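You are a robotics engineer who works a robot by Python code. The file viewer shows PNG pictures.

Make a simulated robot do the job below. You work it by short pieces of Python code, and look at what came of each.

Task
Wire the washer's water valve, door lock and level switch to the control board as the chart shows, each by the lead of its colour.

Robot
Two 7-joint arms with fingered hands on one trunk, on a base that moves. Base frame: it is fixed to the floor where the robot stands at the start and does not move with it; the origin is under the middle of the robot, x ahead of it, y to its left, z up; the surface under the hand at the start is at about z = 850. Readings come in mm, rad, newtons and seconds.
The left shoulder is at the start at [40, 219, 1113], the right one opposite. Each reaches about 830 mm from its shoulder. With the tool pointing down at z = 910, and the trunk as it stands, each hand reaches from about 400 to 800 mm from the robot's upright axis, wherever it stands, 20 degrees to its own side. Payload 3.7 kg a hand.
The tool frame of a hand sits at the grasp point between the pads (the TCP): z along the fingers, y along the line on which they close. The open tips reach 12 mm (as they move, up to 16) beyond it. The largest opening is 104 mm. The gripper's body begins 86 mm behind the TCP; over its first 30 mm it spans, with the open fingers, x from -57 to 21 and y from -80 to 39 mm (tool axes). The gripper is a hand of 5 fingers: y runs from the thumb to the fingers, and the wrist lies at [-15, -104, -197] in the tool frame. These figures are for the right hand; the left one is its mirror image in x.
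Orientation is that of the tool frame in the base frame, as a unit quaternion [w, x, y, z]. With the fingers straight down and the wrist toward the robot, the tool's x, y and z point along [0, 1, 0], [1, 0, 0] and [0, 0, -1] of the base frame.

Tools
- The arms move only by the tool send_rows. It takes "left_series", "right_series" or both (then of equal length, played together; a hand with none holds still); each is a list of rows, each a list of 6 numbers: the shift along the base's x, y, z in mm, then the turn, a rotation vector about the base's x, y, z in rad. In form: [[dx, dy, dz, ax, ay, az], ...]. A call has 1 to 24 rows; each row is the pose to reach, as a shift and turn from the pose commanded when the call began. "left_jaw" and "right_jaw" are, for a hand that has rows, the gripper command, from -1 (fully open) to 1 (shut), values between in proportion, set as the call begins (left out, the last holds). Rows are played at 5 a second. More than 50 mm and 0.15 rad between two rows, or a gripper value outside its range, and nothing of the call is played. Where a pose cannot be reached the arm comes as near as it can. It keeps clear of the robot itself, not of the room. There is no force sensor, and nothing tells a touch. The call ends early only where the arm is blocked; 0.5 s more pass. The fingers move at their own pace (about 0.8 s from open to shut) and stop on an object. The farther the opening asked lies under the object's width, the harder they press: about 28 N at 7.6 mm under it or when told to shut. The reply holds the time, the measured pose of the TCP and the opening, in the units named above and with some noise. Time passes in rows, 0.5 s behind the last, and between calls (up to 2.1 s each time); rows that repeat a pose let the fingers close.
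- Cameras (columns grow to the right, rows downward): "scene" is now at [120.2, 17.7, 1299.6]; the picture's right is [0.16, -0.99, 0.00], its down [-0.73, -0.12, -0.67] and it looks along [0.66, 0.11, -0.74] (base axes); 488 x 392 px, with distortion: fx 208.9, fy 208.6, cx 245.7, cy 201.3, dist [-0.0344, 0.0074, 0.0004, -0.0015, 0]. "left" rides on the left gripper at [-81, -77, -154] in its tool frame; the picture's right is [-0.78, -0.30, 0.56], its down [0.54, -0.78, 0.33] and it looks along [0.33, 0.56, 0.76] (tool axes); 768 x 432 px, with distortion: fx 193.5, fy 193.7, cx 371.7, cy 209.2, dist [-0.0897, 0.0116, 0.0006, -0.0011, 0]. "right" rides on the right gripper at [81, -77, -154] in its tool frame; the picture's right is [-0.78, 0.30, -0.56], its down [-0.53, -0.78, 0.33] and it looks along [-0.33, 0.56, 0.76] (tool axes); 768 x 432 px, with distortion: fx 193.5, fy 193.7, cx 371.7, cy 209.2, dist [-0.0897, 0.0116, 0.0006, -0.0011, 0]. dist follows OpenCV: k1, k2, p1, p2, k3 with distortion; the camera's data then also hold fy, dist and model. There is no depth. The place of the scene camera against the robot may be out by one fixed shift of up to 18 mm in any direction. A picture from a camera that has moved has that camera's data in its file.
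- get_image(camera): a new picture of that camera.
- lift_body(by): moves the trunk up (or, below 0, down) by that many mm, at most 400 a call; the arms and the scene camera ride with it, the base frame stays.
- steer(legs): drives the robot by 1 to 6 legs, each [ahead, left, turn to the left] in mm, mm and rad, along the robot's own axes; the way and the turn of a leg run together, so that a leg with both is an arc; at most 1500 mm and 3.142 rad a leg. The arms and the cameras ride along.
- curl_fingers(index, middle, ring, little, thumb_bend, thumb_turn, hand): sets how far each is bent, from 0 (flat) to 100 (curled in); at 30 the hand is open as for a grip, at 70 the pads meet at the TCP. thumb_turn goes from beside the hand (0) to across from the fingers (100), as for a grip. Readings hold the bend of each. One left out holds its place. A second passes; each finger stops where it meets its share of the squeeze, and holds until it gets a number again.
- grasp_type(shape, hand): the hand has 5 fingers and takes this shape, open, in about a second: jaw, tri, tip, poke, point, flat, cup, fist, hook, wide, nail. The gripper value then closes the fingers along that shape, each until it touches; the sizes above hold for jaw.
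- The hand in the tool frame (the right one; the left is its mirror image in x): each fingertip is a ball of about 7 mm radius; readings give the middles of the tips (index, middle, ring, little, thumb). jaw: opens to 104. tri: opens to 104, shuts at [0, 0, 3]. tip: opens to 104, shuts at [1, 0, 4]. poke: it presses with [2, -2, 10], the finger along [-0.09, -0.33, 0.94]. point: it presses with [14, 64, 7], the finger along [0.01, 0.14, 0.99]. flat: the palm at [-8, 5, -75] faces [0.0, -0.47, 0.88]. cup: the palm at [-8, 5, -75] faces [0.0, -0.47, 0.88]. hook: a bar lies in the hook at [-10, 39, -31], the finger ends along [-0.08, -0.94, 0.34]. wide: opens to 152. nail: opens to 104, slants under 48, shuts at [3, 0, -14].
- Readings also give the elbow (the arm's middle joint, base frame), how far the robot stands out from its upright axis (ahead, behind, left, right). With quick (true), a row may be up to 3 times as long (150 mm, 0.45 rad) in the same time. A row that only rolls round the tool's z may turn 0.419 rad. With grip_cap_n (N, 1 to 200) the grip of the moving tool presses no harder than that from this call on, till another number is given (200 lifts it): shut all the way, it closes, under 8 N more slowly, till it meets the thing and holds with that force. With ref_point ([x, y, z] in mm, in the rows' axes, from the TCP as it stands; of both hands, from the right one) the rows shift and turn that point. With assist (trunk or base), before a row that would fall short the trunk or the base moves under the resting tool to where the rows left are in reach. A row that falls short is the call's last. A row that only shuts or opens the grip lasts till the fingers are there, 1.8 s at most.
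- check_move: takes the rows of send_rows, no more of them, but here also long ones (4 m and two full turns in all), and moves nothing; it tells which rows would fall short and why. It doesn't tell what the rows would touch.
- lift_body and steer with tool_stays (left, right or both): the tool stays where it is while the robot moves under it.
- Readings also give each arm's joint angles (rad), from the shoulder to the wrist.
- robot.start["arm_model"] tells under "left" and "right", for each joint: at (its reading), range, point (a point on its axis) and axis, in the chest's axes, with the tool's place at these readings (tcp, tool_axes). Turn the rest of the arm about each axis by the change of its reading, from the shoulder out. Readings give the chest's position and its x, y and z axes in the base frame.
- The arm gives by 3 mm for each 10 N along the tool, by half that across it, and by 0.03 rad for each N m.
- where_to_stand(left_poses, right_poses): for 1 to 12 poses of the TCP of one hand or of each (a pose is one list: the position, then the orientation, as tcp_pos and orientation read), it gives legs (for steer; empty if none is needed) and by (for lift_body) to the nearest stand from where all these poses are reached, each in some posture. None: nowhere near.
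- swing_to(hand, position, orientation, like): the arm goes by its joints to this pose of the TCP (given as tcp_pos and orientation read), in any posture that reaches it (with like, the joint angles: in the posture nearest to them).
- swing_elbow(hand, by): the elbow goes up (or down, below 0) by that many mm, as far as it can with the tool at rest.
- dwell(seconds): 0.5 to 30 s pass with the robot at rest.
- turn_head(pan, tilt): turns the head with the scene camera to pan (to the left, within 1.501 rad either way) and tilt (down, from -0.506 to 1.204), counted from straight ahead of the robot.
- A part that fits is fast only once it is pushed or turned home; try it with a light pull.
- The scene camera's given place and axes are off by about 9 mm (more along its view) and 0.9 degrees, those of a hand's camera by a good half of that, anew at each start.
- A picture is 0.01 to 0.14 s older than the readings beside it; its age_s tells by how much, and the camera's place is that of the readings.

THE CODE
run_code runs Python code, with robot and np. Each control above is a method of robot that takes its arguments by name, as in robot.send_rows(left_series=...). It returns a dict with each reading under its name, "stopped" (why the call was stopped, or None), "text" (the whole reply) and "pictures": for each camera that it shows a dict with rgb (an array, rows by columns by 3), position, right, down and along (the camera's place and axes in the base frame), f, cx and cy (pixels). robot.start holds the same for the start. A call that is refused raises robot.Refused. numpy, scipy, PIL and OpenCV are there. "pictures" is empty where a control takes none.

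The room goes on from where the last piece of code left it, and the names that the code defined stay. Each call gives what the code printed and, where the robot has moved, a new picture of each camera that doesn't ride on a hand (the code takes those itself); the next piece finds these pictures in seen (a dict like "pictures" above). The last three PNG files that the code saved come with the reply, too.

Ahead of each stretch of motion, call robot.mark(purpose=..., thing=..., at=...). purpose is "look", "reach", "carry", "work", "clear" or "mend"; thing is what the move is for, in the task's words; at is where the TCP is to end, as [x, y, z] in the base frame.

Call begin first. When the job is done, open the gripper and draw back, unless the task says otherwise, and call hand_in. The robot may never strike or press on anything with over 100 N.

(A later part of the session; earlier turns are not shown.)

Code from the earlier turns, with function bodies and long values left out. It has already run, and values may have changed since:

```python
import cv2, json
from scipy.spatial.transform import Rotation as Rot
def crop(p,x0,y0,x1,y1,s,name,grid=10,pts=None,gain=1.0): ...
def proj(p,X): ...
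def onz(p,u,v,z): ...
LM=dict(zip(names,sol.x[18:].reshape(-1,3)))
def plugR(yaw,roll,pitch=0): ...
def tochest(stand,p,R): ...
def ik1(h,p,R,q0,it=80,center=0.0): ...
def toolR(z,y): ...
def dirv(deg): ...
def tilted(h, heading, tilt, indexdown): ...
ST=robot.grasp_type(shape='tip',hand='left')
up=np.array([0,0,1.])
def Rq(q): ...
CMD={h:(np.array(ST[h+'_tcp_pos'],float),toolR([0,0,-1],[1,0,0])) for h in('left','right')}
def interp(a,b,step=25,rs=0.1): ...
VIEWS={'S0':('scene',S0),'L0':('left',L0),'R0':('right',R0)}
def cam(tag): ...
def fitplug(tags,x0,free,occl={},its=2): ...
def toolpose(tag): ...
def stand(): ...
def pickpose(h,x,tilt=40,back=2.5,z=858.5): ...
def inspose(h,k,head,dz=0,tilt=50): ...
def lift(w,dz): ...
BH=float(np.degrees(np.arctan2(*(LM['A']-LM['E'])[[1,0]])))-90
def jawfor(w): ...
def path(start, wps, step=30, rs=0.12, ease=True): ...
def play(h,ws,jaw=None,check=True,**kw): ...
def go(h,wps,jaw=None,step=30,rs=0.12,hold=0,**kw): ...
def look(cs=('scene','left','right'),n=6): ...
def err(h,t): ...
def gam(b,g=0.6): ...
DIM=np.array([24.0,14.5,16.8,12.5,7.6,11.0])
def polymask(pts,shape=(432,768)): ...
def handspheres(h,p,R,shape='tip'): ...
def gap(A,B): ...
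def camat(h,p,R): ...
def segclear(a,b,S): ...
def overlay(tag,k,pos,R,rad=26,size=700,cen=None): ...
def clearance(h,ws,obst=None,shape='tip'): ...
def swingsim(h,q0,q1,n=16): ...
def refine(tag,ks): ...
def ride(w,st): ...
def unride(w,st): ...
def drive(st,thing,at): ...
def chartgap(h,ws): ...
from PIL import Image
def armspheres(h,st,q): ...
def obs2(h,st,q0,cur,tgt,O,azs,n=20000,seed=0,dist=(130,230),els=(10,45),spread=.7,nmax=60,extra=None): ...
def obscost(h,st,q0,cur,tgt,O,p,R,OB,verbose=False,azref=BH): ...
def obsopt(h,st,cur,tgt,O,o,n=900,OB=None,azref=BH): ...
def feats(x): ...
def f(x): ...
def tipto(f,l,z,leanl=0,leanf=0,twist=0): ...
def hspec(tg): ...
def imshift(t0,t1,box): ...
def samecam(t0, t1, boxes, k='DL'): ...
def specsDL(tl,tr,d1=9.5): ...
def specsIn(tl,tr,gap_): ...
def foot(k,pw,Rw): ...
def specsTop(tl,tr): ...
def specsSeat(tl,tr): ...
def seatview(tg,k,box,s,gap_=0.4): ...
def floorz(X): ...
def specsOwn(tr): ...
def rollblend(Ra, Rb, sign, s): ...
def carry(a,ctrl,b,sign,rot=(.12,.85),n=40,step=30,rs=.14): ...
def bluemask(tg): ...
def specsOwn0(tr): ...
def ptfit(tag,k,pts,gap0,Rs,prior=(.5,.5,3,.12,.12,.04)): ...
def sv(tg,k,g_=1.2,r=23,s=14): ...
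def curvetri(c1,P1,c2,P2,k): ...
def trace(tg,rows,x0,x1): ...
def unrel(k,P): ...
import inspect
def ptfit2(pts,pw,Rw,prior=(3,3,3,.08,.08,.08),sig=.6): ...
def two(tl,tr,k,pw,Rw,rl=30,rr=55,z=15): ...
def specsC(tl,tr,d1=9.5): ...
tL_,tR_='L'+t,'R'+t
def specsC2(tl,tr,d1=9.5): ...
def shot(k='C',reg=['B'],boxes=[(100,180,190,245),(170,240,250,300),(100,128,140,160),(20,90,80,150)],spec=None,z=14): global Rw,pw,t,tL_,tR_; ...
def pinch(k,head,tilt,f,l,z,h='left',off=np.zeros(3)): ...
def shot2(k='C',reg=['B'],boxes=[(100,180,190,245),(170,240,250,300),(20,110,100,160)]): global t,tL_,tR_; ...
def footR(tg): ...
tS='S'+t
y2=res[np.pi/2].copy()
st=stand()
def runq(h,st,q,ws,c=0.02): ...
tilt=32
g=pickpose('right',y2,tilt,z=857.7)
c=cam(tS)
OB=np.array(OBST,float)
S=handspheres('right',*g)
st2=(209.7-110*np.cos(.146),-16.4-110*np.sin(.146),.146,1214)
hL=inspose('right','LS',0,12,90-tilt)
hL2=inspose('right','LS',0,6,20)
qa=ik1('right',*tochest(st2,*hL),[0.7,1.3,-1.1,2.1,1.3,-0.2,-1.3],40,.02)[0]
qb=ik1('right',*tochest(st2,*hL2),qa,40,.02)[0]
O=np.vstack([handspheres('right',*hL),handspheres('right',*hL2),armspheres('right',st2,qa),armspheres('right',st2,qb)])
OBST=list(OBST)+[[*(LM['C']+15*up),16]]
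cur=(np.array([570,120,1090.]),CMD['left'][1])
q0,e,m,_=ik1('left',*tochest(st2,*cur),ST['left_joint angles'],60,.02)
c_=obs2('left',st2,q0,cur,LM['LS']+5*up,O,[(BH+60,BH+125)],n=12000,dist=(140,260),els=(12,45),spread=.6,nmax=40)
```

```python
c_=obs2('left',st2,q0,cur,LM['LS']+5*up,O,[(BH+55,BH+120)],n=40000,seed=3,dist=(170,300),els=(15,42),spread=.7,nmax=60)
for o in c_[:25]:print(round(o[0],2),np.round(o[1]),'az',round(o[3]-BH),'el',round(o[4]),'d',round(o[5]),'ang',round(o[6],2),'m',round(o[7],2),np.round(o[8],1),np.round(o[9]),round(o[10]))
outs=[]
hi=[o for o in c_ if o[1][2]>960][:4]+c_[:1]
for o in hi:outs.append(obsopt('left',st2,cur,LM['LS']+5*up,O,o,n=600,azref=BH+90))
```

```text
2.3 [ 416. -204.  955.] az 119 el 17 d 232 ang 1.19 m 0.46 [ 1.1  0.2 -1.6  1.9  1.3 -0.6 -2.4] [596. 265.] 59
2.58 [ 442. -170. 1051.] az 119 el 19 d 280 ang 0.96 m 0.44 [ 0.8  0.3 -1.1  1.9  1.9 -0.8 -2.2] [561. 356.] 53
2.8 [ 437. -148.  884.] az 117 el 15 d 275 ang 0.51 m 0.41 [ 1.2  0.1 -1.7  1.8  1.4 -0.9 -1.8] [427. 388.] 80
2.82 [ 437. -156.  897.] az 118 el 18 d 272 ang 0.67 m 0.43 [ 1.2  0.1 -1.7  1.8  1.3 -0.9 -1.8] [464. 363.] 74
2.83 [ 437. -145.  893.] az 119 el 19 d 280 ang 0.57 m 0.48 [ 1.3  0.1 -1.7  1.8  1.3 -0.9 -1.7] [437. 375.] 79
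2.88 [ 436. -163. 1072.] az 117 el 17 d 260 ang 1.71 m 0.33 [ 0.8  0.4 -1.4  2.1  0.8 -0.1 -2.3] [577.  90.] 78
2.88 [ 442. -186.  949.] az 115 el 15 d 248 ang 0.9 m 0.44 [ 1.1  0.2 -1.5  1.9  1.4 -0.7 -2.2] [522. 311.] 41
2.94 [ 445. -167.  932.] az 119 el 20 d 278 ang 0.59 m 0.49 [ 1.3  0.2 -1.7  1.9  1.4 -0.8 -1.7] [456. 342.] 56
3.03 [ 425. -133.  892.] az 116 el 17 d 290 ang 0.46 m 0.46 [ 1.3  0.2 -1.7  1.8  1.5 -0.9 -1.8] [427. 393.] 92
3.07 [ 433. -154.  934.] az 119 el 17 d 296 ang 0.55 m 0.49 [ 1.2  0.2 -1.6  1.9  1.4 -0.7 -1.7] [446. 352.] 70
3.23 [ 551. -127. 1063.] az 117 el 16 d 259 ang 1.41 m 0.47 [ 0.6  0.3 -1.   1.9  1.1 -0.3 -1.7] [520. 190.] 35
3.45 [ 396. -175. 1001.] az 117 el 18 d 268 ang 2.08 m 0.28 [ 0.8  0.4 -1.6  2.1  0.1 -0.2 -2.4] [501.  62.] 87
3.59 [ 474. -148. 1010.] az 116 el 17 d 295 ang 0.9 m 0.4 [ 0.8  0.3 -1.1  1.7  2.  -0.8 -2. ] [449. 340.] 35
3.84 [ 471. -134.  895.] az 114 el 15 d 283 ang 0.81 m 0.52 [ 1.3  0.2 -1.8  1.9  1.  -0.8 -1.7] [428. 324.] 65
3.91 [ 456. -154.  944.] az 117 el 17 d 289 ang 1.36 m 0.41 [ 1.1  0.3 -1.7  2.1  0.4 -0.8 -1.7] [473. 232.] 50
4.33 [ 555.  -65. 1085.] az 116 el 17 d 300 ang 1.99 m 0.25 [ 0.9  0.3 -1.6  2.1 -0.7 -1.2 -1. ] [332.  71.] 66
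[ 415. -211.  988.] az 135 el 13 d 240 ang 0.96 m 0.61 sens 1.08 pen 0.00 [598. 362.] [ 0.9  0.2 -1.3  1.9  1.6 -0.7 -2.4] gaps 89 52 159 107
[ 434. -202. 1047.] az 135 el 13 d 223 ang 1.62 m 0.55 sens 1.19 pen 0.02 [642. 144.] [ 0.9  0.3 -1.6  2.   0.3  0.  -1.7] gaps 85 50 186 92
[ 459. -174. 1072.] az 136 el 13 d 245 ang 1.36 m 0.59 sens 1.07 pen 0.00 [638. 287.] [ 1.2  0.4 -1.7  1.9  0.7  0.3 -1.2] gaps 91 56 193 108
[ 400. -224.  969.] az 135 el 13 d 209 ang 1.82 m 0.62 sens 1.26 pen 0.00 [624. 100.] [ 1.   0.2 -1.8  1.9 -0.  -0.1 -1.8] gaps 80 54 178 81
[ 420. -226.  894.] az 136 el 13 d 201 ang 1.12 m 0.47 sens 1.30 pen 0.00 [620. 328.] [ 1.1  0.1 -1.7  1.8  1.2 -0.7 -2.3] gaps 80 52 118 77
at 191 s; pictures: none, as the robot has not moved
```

```python
hH=inspose('right','LS',0,17,90-tilt)
O=np.vstack([handspheres('right',*hH),handspheres('right',*hL2)[[2,6,13,14,15,16,17,18,19,20,21]],armspheres('right',st2,qa),armspheres('right',st2,qb)])
c_=obs2('left',st2,q0,cur,LM['LS']+2*up,O,[(BH+55,BH+115)],n=30000,seed=4,dist=(170,300),els=(15,42),spread=.7,nmax=60)
for o in c_[:25]:print(round(o[0],2),np.round(o[1]),'az',round(o[3]-BH),'el',round(o[4]),'d',round(o[5]),'ang',round(o[6],2),'m',round(o[7],2),np.round(o[8],1),np.round(o[9]),round(o[10]))
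outs=[]
for o in c_[:3]+[o for o in c_ if o[1][0]>560][:3]:outs.append(obsopt('left',st2,cur,LM['LS']+2*up,O,o,n=600,azref=BH+90))
```

```text
2.81 [ 578. -134. 1117.] az 115 el 26 d 237 ang 1.58 m 0.5 [ 0.7  0.2 -1.   1.9  0.6 -0.3 -1.3] [586.  98.] 62
3.22 [ 738. -125. 1076.] az 62 el 28 d 273 ang 1.65 m 0.48 [ 1.2  0.2 -1.4  1.3  0.9 -0.2 -2.2] [235.  66.] 45
3.25 [ 742. -138. 1059.] az 59 el 33 d 284 ang 0.86 m 0.21 [ 1.4 -0.2 -1.   0.4  2.1 -1.1 -2.7] [436.  72.] 77
3.36 [ 711. -146. 1090.] az 61 el 35 d 284 ang 0.9 m 0.3 [ 1.3 -0.1 -0.9  0.7  2.1 -1.2 -2.6] [474.  81.] 75
3.39 [ 615. -155. 1120.] az 68 el 35 d 253 ang 1.03 m 0.26 [ 1.1 -0.1 -0.7  0.8  2.2 -1.5 -2.7] [589. 147.] 60
3.4 [ 431. -165.  966.] az 109 el 16 d 249 ang 0.69 m 0.4 [ 0.9  0.2 -1.3  1.7  1.9 -1.1 -2.5] [518. 383.] 54
3.53 [ 733. -128. 1075.] az 62 el 32 d 287 ang 1.38 m 0.38 [ 1.2  0.1 -1.3  1.3  1.5 -0.5 -2.6] [296.  62.] 53
3.87 [ 454. -194.  933.] az 107 el 18 d 209 ang 1.36 m 0.29 [ 1.2  0.2 -1.7  1.8  1.4 -0.5 -2.7] [541. 231.] 40
3.88 [ 461. -140.  912.] az 111 el 19 d 277 ang 0.33 m 0.4 [ 1.1  0.2 -1.5  1.5  1.9 -1.  -1.8] [362. 363.] 46
3.96 [ 666. -164. 1116.] az 68 el 40 d 271 ang 1.07 m 0.36 [ 1.2  0.  -1.   1.2  1.9 -0.9 -2.6] [476.  59.] 54
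4.27 [ 767. -109.  996.] az 73 el 39 d 231 ang 1.23 m 0.31 [ 1.4 -0.1 -1.4  0.8  1.7 -0.7 -1.5] [457.  37.] 80
4.33 [ 598.  -80. 1052.] az 115 el 26 d 295 ang 1.39 m 0.52 [ 1.   0.4 -1.3  2.   0.5 -0.6 -0.5] [468. 155.] 56
4.42 [ 433. -101.  909.] az 109 el 24 d 299 ang 0.37 m 0.34 [ 1.2  0.1 -1.5  1.4  2.  -1.3 -1.7] [305. 387.] 71
4.57 [ 464. -158.  932.] az 112 el 27 d 263 ang 1.67 m 0.47 [ 1.2  0.2 -1.8  2.   0.5 -0.8 -2.3] [476. 200.] 49
4.98 [ 613. -110. 1075.] az 71 el 25 d 289 ang 0.86 m 0.22 [ 1.2 -0.1 -0.9  0.5  2.3 -1.7 -2.6] [520. 233.] 55
5.02 [ 584.  -99. 1098.] az 72 el 26 d 291 ang 0.99 m 0.26 [ 1.1  0.  -0.7  0.9  2.2 -1.6 -2.7] [553. 209.] 76
5.28 [ 448. -114.  924.] az 106 el 23 d 292 ang 0.28 m 0.34 [ 1.2  0.2 -1.4  1.4  2.  -1.2 -1.8] [345. 378.] 62
5.33 [ 447. -176.  994.] az 106 el 32 d 252 ang 1.66 m 0.31 [ 1.3  0.3 -1.8  2.   1.  -0.4 -2.6] [501. 135.] 37
5.46 [ 440. -147. 1007.] az 104 el 22 d 267 ang 1.0 m 0.33 [ 0.9  0.3 -1.2  1.8  1.8 -1.  -2.7] [560. 271.] 52
5.57 [ 574. -141. 1140.] az 76 el 39 d 291 ang 0.94 m 0.32 [ 1.2  0.  -0.9  1.1  2.2 -1.4 -2.6] [589. 169.] 82
5.59 [ 648. -171. 1089.] az 100 el 38 d 218 ang 1.31 m 0.39 [ 0.9  0.1 -0.9  1.3  2.  -0.6 -2. ] [604. 221.] 47
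5.61 [ 455. -127.  922.] az 104 el 17 d 277 ang 0.31 m 0.34 [ 1.1  0.2 -1.4  1.4  2.  -1.2 -2.1] [367. 379.] 58
5.62 [ 694. -122. 1027.] az 72 el 36 d 291 ang 0.69 m 0.35 [ 1.4 -0.  -1.2  0.9  1.9 -1.1 -2.2] [415. 137.] 36
5.94 [ 474. -103.  921.] az 106 el 29 d 294 ang 0.79 m 0.43 [ 1.4  0.2 -1.7  1.8  1.4 -1.1 -2. ] [432. 325.] 69
6.07 [ 460. -101.  904.] az 104 el 31 d 271 ang 1.08 m 0.4 [ 1.4  0.2 -1.7  1.8  1.4 -1.1 -2.4] [486. 331.] 79
[ 558. -128. 1100.] az 113 el 15 d 202 ang 1.65 m 0.78 sens 1.52 pen 0.00 [624. 102.] [ 1.   0.4 -1.4  1.6  0.3  0.6 -1. ] gaps 32 59 187 30
[ 767.  -60. 1063.] az 82 el 23 d 280 ang 1.82 m 0.48 sens 1.05 pen 0.00 [130.  66.] [ 0.9  0.1 -1.1  1.3 -0.1 -0.5 -1.6] gaps 84 73 130 30
[ 659. -139. 1104.] az 93 el 25 d 207 ang 1.39 m 0.32 sens 1.49 pen 0.00 [629. 105.] [ 0.8 -0.1 -0.6  1.1  2.1 -1.  -2.6] gaps 70 69 184 31
[ 558. -128. 1100.] az 113 el 15 d 202 ang 1.65 m 0.78 sens 1.52 pen 0.00 [624. 102.] [ 1.   0.4 -1.4  1.6  0.3  0.6 -1. ] gaps 32 59 187 30
[ 767.  -60. 1063.] az 82 el 23 d 280 ang 1.82 m 0.48 sens 1.05 pen 0.00 [130.  66.] [ 0.9  0.1 -1.1  1.3 -0.1 -0.5 -1.6] gaps 84 73 130 30
[ 659. -139. 1104.] az 93 el 25 d 207 ang 1.39 m 0.32 sens 1.49 pen 0.00 [629. 105.] [ 0.8 -0.1 -0.6  1.1  2.1 -1.  -2.6] gaps 70 69 184 31
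at 191 s; pictures: none, as the robot has not moved
```

```python
obsLS=outs
cur=CMD['left'];park=(np.array([585,400,1010.]),toolR(np.array([0,0,-1.]),dirv(-5)))
a=(cur[0]+[0,6,60],cur[1])
for sg in(1,-1):
    ws=path(cur,[a],25,.1,ease=False)+carry(a,[a[0]+[0,10,110],[620,250,1110]],park,sg,rot=(.15,.95),step=35)
    mm,ee,Q=runq('left',stand(),np.array(ST['left_joint angles']),ws);print(sg,len(ws),round(mm,2),round(ee),np.round(Q[-1],2))
    if ee<3:wsl=ws
print(np.round([w[0] for w in wsl]).tolist(),clearance('left',wsl),chartgap('left',wsl))
c=camat('left',*park);print(proj(c,y2[:3]),(y2[:3]-c['position'])@c['along'],segclear(c['position'],y2[:3],handspheres('left',*park)[:20]))
```

```text
1 32 0.0 1055 [ 1.74  1.52 -1.78  2.08  1.32 -0.93  0.41]
-1 27 0.3 0 [ 1.    1.51 -1.01  2.08  1.31 -0.97  0.39]
[[685.0, -8.0, 943.0], [685.0, -6.0, 963.0], [685.0, -4.0, 983.0], [685.0, -0.0, 1000.0], [681.0, 17.0, 1028.0], [677.0, 31.0, 1040.0], [674.0, 45.0, 1049.0], [670.0, 60.0, 1056.0], [666.0, 74.0, 1062.0], [663.0, 89.0, 1066.0], [659.0, 104.0, 1070.0], [655.0, 119.0, 1072.0], [651.0, 135.0, 1074.0], [647.0, 151.0, 1075.0], [643.0, 167.0, 1076.0], [639.0, 183.0, 1076.0], [634.0, 200.0, 1075.0], [630.0, 217.0, 1074.0], [626.0, 235.0, 1071.0], [621.0, 253.0, 1068.0], [616.0, 272.0, 1064.0], [611.0, 292.0, 1059.0], [606.0, 313.0, 1052.0], [600.0, 336.0, 1044.0], [594.0, 361.0, 1032.0], [587.0, 390.0, 1016.0], [585.0, 400.0, 1010.0]] [(30, 3), (50, 21), (70, 41), (87, 58), (115, 88), (126, 94), (135, 89), (141, 87), (146, 86), (150, 87), (154, 90), (156, 95), (164, 102), (191, 107), (196, 113), (196, 120), (200, 129), (198, 138), (209, 146), (206, 157), (202, 169), (197, 183), (191, 199), (183, 217), (171, 238), (155, 263), (149, 272)] [124, 134, 143, 151, 163, 164, 166,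 168, 172, 177, 184, 192, 201, 211, 210, 207, 202, 197, 192, 187, 183, 180, 176, 172, 167, 157, 153]
[[556.66 225.78]] 222.31988281117157 57.27320424368844
at 191 s; pictures: none, as the robot has not moved
```

```python
robot.mark(purpose='clear',thing='yellow lead, first plug in socket C',at=park[0].tolist())
play('left',[lift(cur,-1)]*2+wsl[:7],jaw=jawfor(30),grip_cap_n=200)
t=look(n=8);tR0=tR_;tR_='R'+t;samecam(tR0,tR_,[(100,180,190,245),(170,240,250,300),(20,110,100,160)],'C');footR(tR_)
Image.fromarray(seatview(tR_,'C',(30,20,290,300),4,1.0)).save('a.png')
Image.fromarray(cv2.resize(gam(np.clip(VIEWS['S'+t][1]['rgb'],0,255)),None,fx=2.4,fy=2.4,interpolation=cv2.INTER_CUBIC)).save('b.png')
Image.fromarray(gam(np.clip(VIEWS['L'+t][1]['rgb'],0,255))).save('c.png')
```

```text
t 193.4 stopped None base [209.7, -16.3, 0.146] chest [212.7, -19.5, 1213.7]
left [674.7, 47.0, 1050.1] [0.142, 0.847, -0.495, 0.13] w 30.3 q [1.424, 0.269, -1.236, 1.114, 2.154, -1.723, -1.955] tips [-0.2, 23.6, 4.1] [-0.6, -22.7, 3.4]
R97 foot edge -0.21 [ 0.77 -0.64] 0.27 px per mm up 2.28
at 193 s; pictures: scene, a.png, b.png, c.png
```

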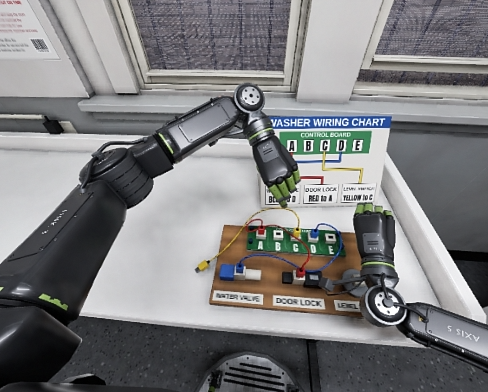

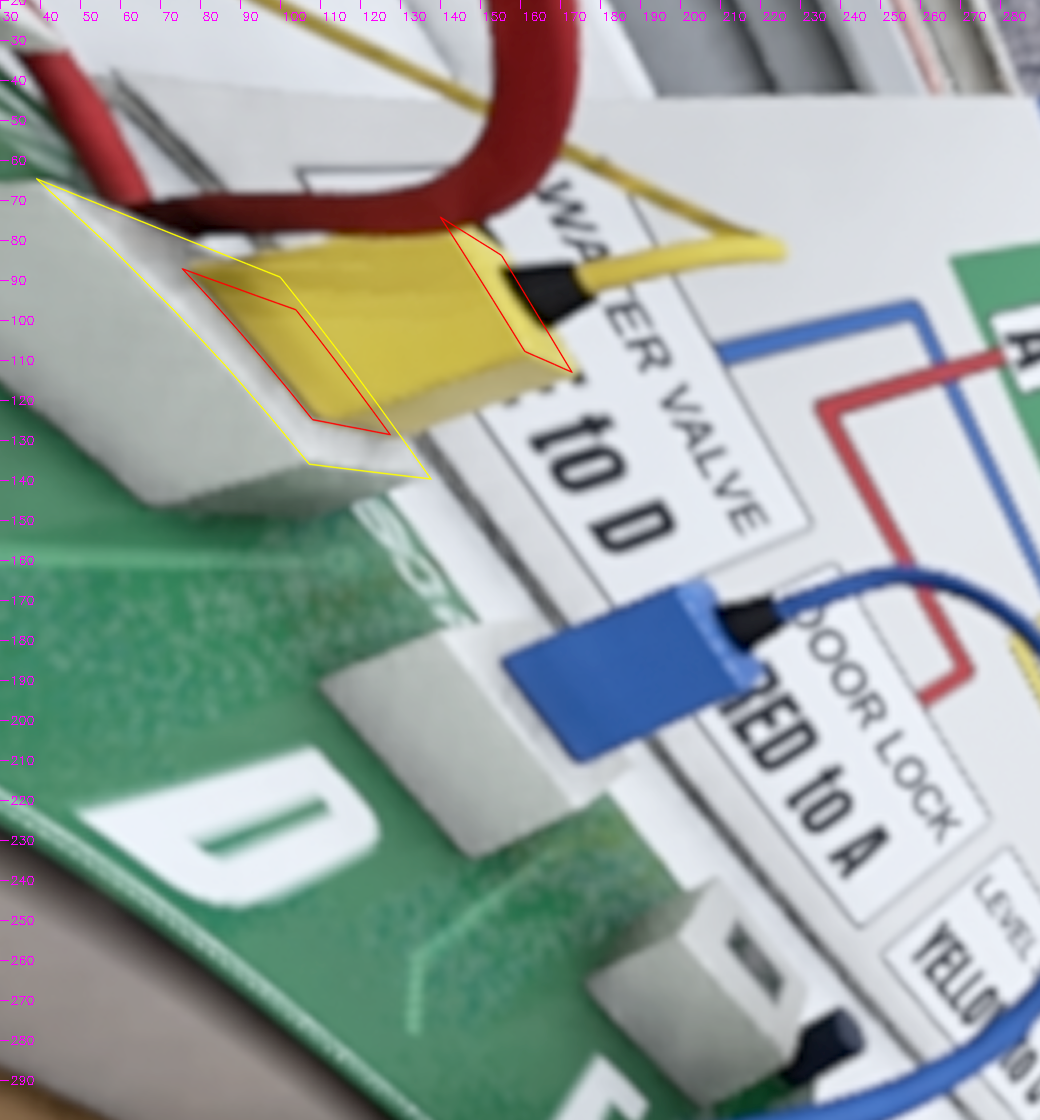

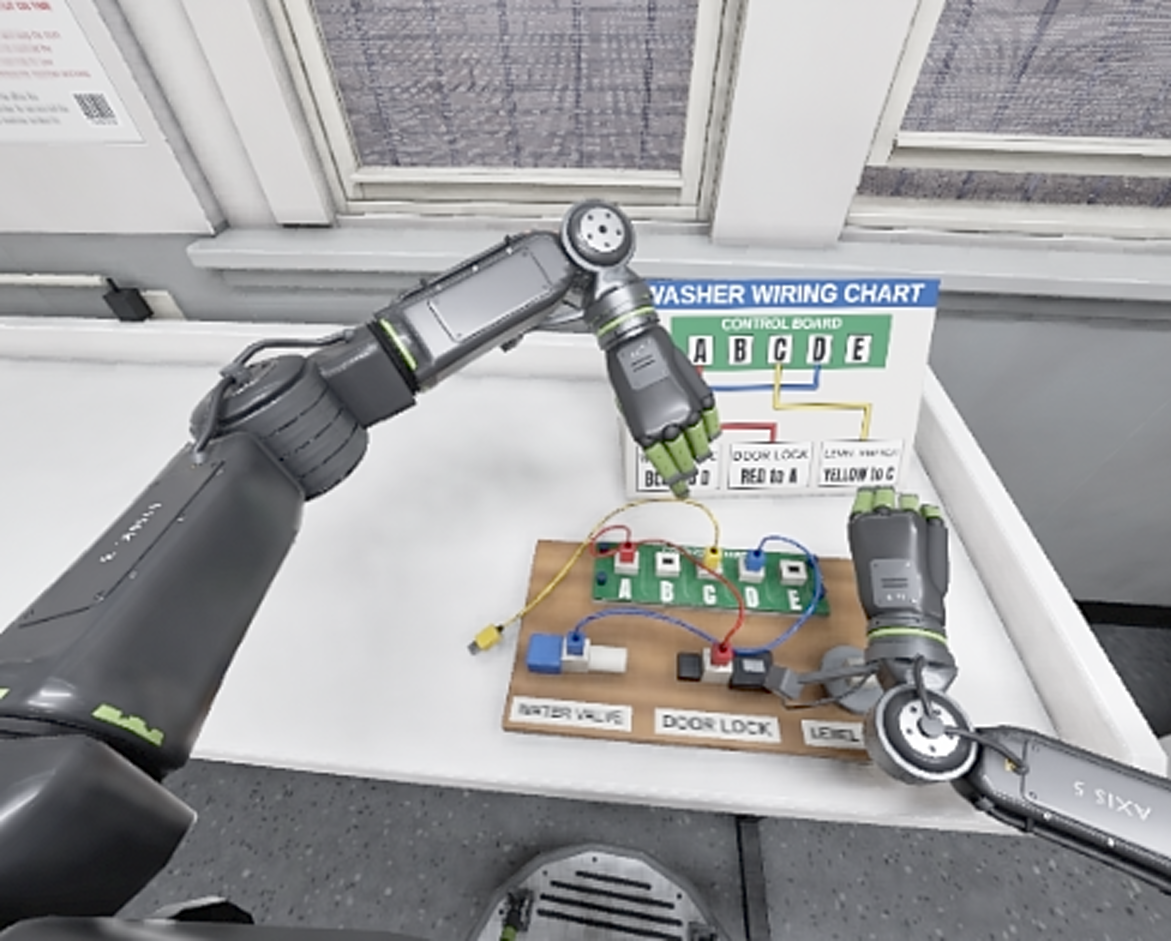

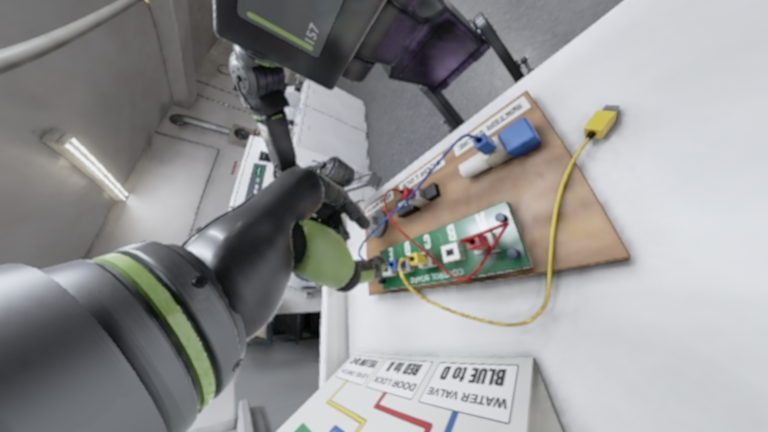

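```python
tA=t
play('left',wsl[7:])
t=look(n=8);err('left',t)
for tg in('L'+tA,'S'+tA,'S'+t):refine(tg,['B'])
print([ (k,np.round(proj(cam('L'+t),LM[k])[0])) for k in LM])
c=cam('S'+t);a=onz(c,203,266,857);print(a)
x0=np.r_[a,np.radians(147),np.pi/2,0,DIM]
ims=[]
for tg in('L'+tA,'L'+t,'S'+t):
    u,v=proj(cam(tg),a)[0];r=34 if tg[0]=='L' else 16;ims.append(gam(crop(cam(tg),int(u)-r,int(v)-r,int(u)+r,int(v)+r,272/r,None),0.85))
Image.fromarray(np.hstack(ims)).save('a.png')
Image.fromarray(gam(np.clip(VIEWS['L'+t][1]['rgb'],0,255))).save('c.png')
```

```text
t 198.5 stopped None base [209.7, -16.3, 0.146] chest [211.4, -17.4, 1216.1]
left [585.4, 399.3, 1009.1] [0.0, 0.738, 0.675, 0.0] w 30.3 q [1.353, 1.525, -1.375, 2.086, 1.314, -0.946, 0.4] tips [-0.2, 23.6, 4.1] [-0.6, -22.7, 3.4]
actual-cmd [ 0.33 -0.24 -0.91] rot(mrad) [-0.19 -2.49 -1.14]
L97 B shift 0.44 [-0.25 -0.09]
dv [ 0.13  0.04 -0.07] [-0.19  0.51 -0.04] res px [0.03 0.01]
S97 B shift 1.1 [-0.08  0.3 ]
dv [ 0.03 -0.13  0.01] [ 0.91  0.23 -0.17] res px [ 0.02 -0.06]
S98 B shift 0.85 [-0.15  0.19]
dv [ 0.07 -0.08  0.  ] [ 0.58  0.46 -0.16] res px [ 0.03 -0.04]
[('A', array([564.,  76.])), ('B', array([588.,  49.])), ('C', array([616.,  18.])), ('E', array([723., -87.])), ('WV', array([661., 136.])), ('DL', array([1045., -111.])), ('LS', array([ 5157., -2714.])), ('FL', array([483., 143.])), ('NL', array([683., 242.])), ('FR', array([ 739., -133.])), ('r1c', array([ 754., -155.])), ('r2c', array([ 831., -237.])), ('r1', array([ 711., -129.])), ('r2', array([ 771., -195.])), ('y1c', array([510., 270.])), ('y2c', array([533., 299.])), ('y1', array([522., 262.])), ('y2', array([546., 291.])), ('b1', array([455., 205.])), ('b2', array([474., 188.])), ('D', array([656., -23.]))]
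[535.07 218.36 857.  ]
at 199 s; pictures: scene, a.png, c.png
```

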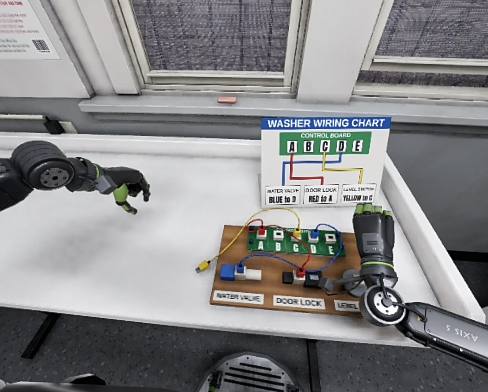

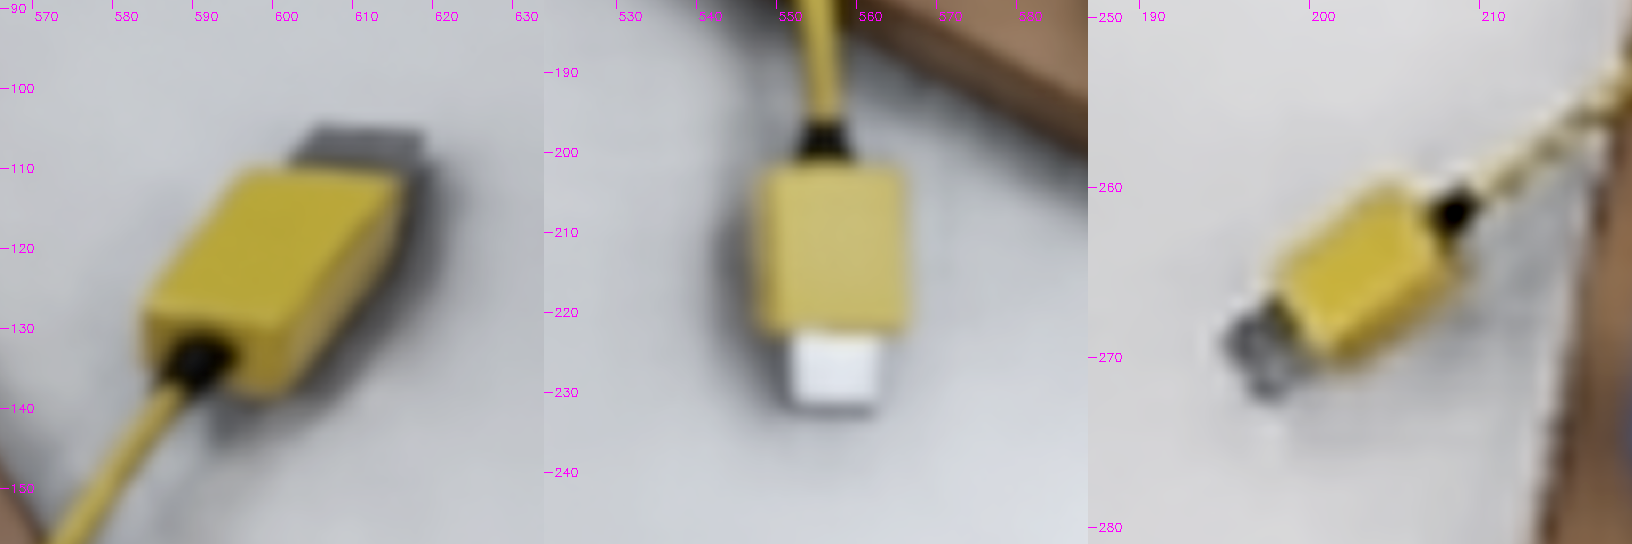

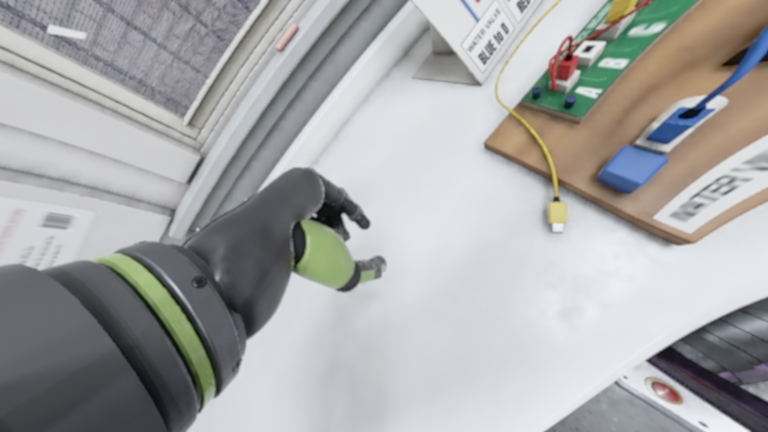

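```python
tB=t
refine('L'+tB,['B'])
for tags in(['L'+tA],['L'+tB],['S'+tB]):
    x,r,vs=fitplug(tags,np.r_[536,217,857.2,np.radians(147),np.pi/2,0,DIM],[0,1,3]);print(tags,np.round(x[:3],1),np.degrees(x[3:6]).round(1),round(r,2))
x,r,vs=fitplug(['L'+tA,'L'+tB,'S'+tB],x,[0,1,2,3,4,5]);print(np.round(x[:3],1),np.degrees(x[3:6]).round(1),round(r,2));y2=x.copy()
Image.fromarray(np.hstack([overlay(tg,None,x[:3],plugR(*x[3:6]),rad=r_,size=540,cen=x[:3])[:538] for tg,r_ in(('L'+tA,30),('L'+tB,26),('S'+tB,13))])).save('a.png')
c=cam('L'+tB)
print('edge',[np.round(onz(c,*uv,866)[:2],1).tolist() for uv in[(485,143),(560,183),(620,215),(683,241)]])
Image.fromarray(gam(crop(c,470,40,720,260,4.5,None),0.85)).save('b.png')
```

```text
L98 B shift 0.38 [ 0.  -0.2]
dv [0.02 0.06 0.03] [-0.22 -0.03  0.27] res px [0.   0.01]
['L97'] [535.1 217.  857.2] [135.8  90.    0. ] 17.23
['L98'] [535.8 216.4 857.2] [138.3  90.    0. ] 12.05
['S98'] [537.3 217.6 857.2] [147.1  90.    0. ] 12.19
[537.3 216.6 860.4] [139.5  82.2  12.6] 11.58
edge [[680.2, 208.7], [563.0, 187.7], [496.8, 173.6], [452.6, 160.2]]
at 199 s; pictures: a.png, b.png
```

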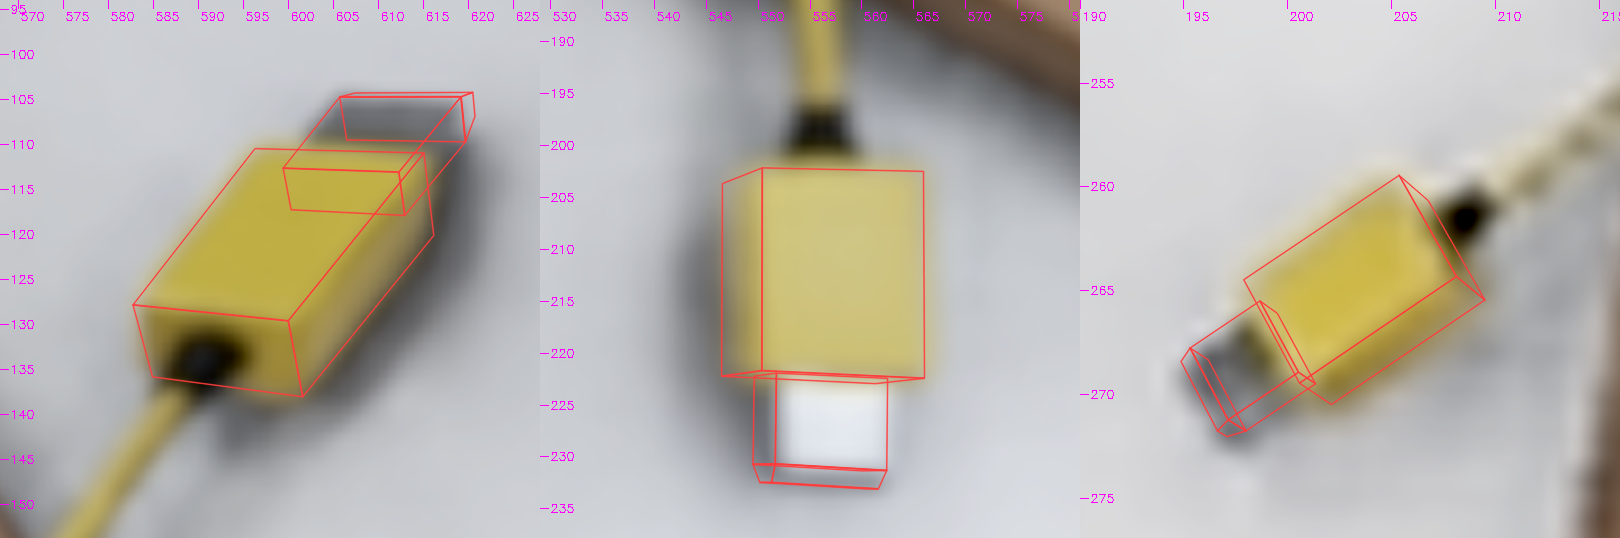

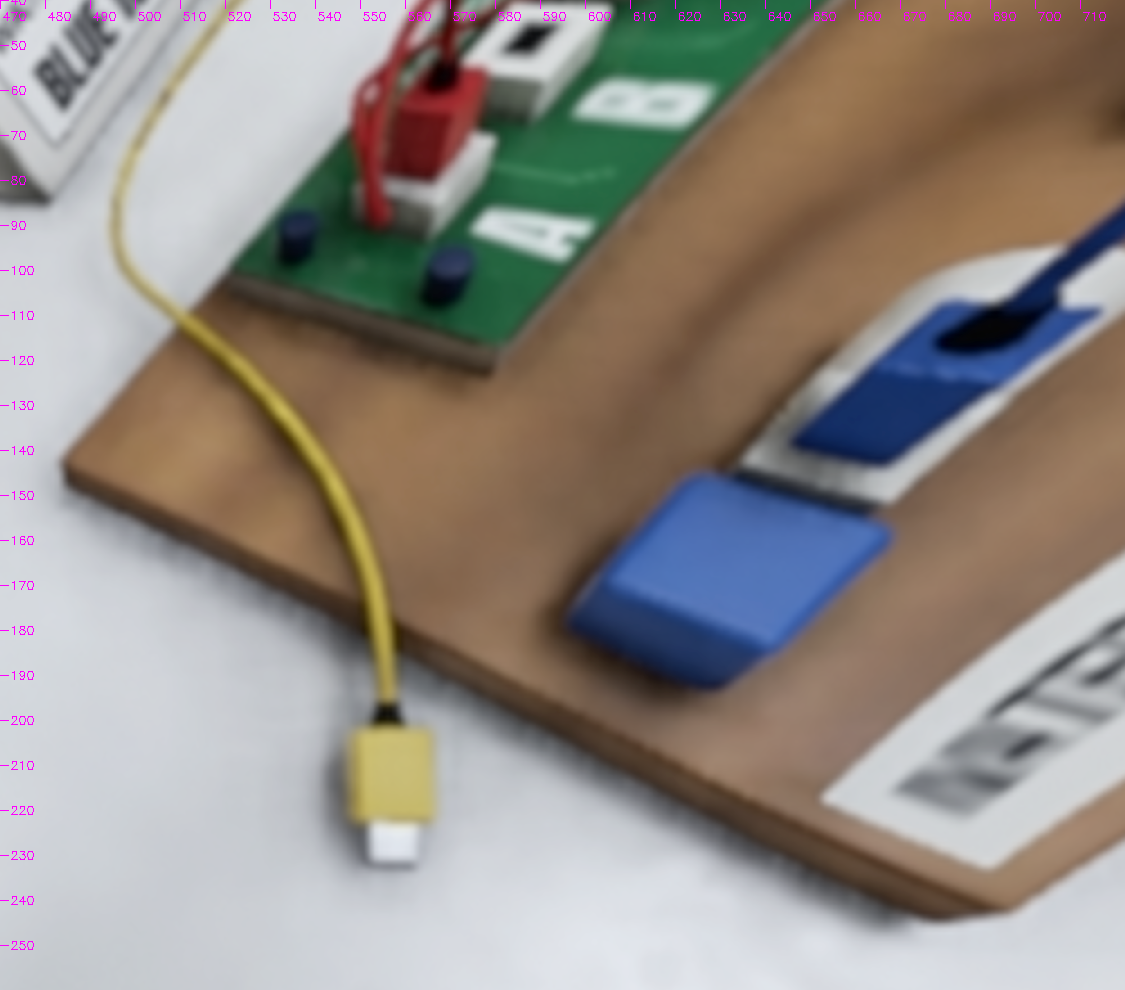

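```python
YEL=[[*p_,3] for p_ in[(687,-13,950),(688,-12,970),(700,0,982),(725,25,975),(745,60,950),(750,95,920),(735,130,890),(700,155,872),(660,165,869),(620,172,869),(585,182,869)]]
OBST=list(OBST)+YEL
tilt=26
def pick2(x,tilt,back=3.0,dz=0.6):
    Rp=plugR(*x[3:6]);R=tilted('right',np.degrees(x[3]),tilt,False);c=x[:3]-back*Rp[:,0]+dz*up
    return c-R@np.array([0,0.3,3.7]),R
g=pick2(y2,tilt);pre=lift(g,45)
cur=ride(CMD['right'],st2)
OL=np.vstack([handspheres('left',*ride(CMD['left'],st2)),armspheres('left',st2,np.array(ST['left_joint angles']))])
for sg in(1,-1):
    ws=carry(cur,[cur[0]+[0,20,130],[600,150,1130],pre[0]+[0,5,130]],pre,sg,rot=(.1,.85),step=35)
    mm,ee,Q=runq('right',st2,np.array(ST['right_joint angles']),ws+[g]);print(sg,len(ws),round(mm,2),round(ee),np.round(Q[-1],2),np.abs(np.diff(Q,axis=0)).max().round(2))
    if ee<3:wsr=ws;Qr=Q
print(np.round([w[0] for w in wsr]).tolist(),clearance('right',wsr+[g]),chartgap('right',wsr))
print([round(min(gap(handspheres('right',*w),OL),gap(armspheres('right',st2,q),OL))) for w,q in zip(wsr,Qr)])
print([round(gap(armspheres('right',st2,q),np.array(OBST))) for q in Qr])
rd=[(CMD['right'][0]+(cur[0]-CMD['right'][0])*s,cur[1]) for s in np.linspace(0,1,8)];print('ride',clearance('right',rd))
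```

```text
1 49 0.0 988 [ 2.15 -0.4   2.57  1.6  -1.62 -0.93  3.  ] 1.12
-1 18 0.15 0 [ 1.05  0.06 -1.38  1.22  1.15 -0.76  0.5 ] 0.2
[[619.0, -179.0, 1016.0], [618.0, -160.0, 1044.0], [616.0, -133.0, 1064.0], [613.0, -103.0, 1078.0], [609.0, -70.0, 1087.0], [605.0, -37.0, 1092.0], [601.0, -4.0, 1094.0], [595.0, 29.0, 1092.0], [590.0, 60.0, 1088.0], [584.0, 90.0, 1081.0], [577.0, 117.0, 1071.0], [570.0, 143.0, 1057.0], [563.0, 166.0, 1040.0], [556.0, 187.0, 1017.0], [548.0, 202.0, 988.0], [543.0, 211.0, 955.0], [541.0, 214.0, 922.0], [541.0, 213.0, 910.0]] [(85, 72), (113, 82), (139, 92), (156, 104), (166, 105), (172, 107), (174, 115), (174, 117), (170, 106), (164, 100), (155, 95), (142, 92), (126, 91), (103, 86), (94, 79), (87, 63), (53, 44), (41, 35), (-4, 1)] [304, 313, 316, 316, 313, 309, 303, 297, 290, 283, 275, 265, 248, 229, 209, 194, 178, 172]
[318, 318, 318, 318, 288, 259, 233, 210, 192, 177, 165, 156, 149, 145, 145, 141, 146, 151]
[187, 188, 195, 206, 215, 210, 198, 190, 190, 194, 195, 190, 178, 157, 132, 109, 77, 65, 21]
ride [(33, 30), (33, 38), (33, 45), (69, 49), (68, 53), (70, 55), (69, 60), (69, 67)]
at 199 s; pictures: none, as the robot has not moved
```

```python
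t=drive(st2,'yellow lead, second plug',g[0])
cur=CMD['right'];print(cur[0],stand())
wsr=carry(cur,[cur[0]+[20,20,130],[610,150,1130],pre[0]+[0,5,130]],pre,-1,rot=(.1,.85),step=35)
mm,ee,Q=runq('right',stand(),np.array(ST['right_joint angles']),wsr+[g]);print(len(wsr),round(mm,2),round(ee),np.round(Q[-1],2),min(c[1] for c in clearance('right',wsr)))
assert ee<3
robot.mark(purpose='reach',thing='yellow lead, second plug',at=g[0].tolist())
play('right',wsr)
t=look(n=8);err('right',t);tC=t
Image.fromarray(np.hstack([overlay(tg,None,y2[:3],plugR(*y2[3:6]),rad=r_,size=540,cen=y2[:3])[:538] for tg,r_ in(('R'+t,34),('L'+t,26),('S'+t,13))])).save('a.png')
Image.fromarray(np.vstack([gam(np.clip(VIEWS[c+t][1]['rgb'],0,255)) for c in 'RL'])).save('c.png')
```

```text
t 200.3 stopped None base [101.0, -37.8, 0.148] chest [101.0, -35.1, 1215.2]
left [476.1, 381.9, 1009.9] [0.001, 0.738, 0.674, 0.001] w 30.3 q [1.353, 1.525, -1.375, 2.086, 1.314, -0.946, 0.4] tips [-0.2, 23.6, 4.1] [-0.6, -22.7, 3.4]
right [617.9, -186.3, 1004.0] [0.523, 0.487, 0.668, 0.208] w 28.9 q [0.616, 0.976, -1.342, 2.203, -0.991, -1.33, 1.253] tips [0.7, 21.8, 3.9] [-0.4, -22.7, 3.1]
[ 618.31 -185.74 1003.75] (101.0, -37.8, 0.148, 1215.2)
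18 0.18 0 [ 1.05  0.05 -1.39  1.2   1.16 -0.76  0.5 ] 35
t 204.7 stopped None base [101.2, -37.7, 0.148] chest [102.5, -31.8, 1215.4]
right [540.4, 213.7, 905.9] [-0.21, 0.336, 0.915, 0.079] w 29.0 q [0.845, -0.03, -0.953, 1.321, 0.88, -1.1, 0.386] tips [0.7, 21.8, 3.9] [-0.4, -22.7, 3.1]
actual-cmd [-0.94  0.53 -3.33] rot(mrad) [-0.79 -4.28  2.95]
at 205 s; pictures: scene, a.png, c.png
```

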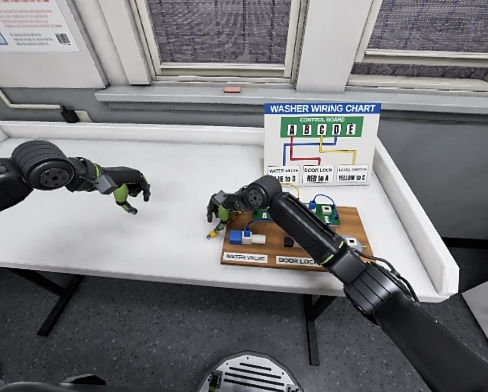

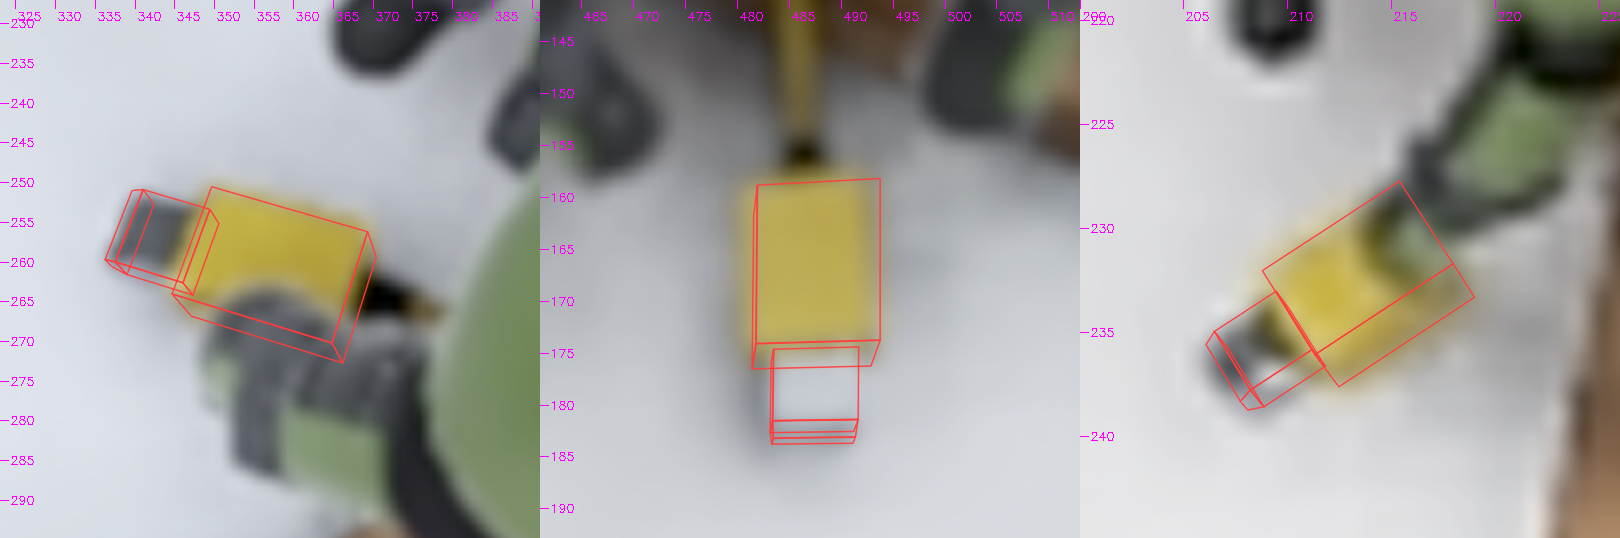

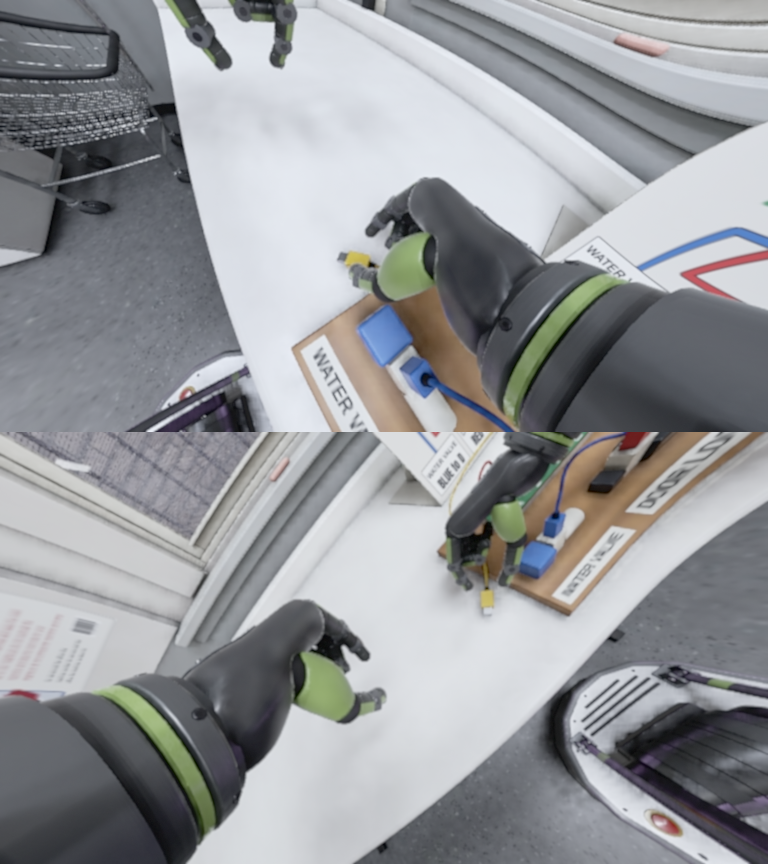

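```python
mR=polymask([(347,290),(347,271),(350,265),(356,262),(362,263),(367,268),(372,268),(380,272),(380,290)])
x=y2.copy();x[2]=859.8
xr,r,vs=fitplug(['R'+tC],x,[0,1,3],occl={'R'+tC:mR});print(np.round(xr[:3],1),np.degrees(xr[3:6]).round(1),round(r,2))
xl,r,vs=fitplug(['L'+tC],x,[0,1,3]);print(np.round(xl[:3],1),np.degrees(xl[3:6]).round(1),round(r,2))
y2r=y2.copy();y2r[:3]=xr[:3];y2r[3]=(xr[3]+y2[3]+xl[3])/3;y2r[4]=np.radians(87);y2r[5]=np.radians(12)
g=pick2(y2r,tilt);w=(g[0]+[0.6,-0.4,1.6],Rot.from_rotvec([0,.003,-.002]).as_matrix()@g[1]);print(g[0])
go('right',[w],step=14)
t=look(('left','right'),8);err('right',t);tD=t
tp,tR=toolpose('R'+t);Rp=plugR(*y2r[3:6]);print('tips in plug frame',np.round((tp+np.array(ST['right_fingertips'])@tR.T-y2r[:3])@Rp,1)[[0,4]],np.round(Rp,2))
Image.fromarray(np.hstack([overlay(tg,None,y2r[:3],Rp,rad=r_,size=760,cen=y2r[:3])[:758] for tg,r_ in(('R'+t,36),('L'+t,28))])).save('a.png')
Image.fromarray(np.vstack([gam(np.clip(VIEWS[c+t][1]['rgb'],0,255)) for c in 'RL'])).save('c.png')
```

```text
[537.2 217.5 859.8] [141.7  82.2  12.6] 8.69
[538.1 217.5 859.8] [140.6  82.2  12.6] 8.44
[540.57 214.41 864.35]
t 206.1 stopped None base [101.2, -37.7, 0.148] chest [102.2, -32.5, 1216.6]
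right [540.8, 213.1, 865.0] [-0.211, 0.331, 0.917, 0.075] w 29.0 q [0.833, -0.017, -1.026, 1.225, 0.934, -0.981, 0.321] tips [0.7, 21.8, 3.9] [-0.4, -22.7, 3.1]
actual-cmd [ 0.18 -1.84 -1.66] rot(mrad) [-4.88 -2.71 -2.47]
tips in plug frame [[ -4.5  -0.8  20.3]
 [ -5.7   1.7 -24.2]] [[-0.76 -0.19  0.63]
 [ 0.62  0.09  0.78]
 [-0.21  0.98  0.05]]
at 206 s; pictures: scene, a.png, c.png
```

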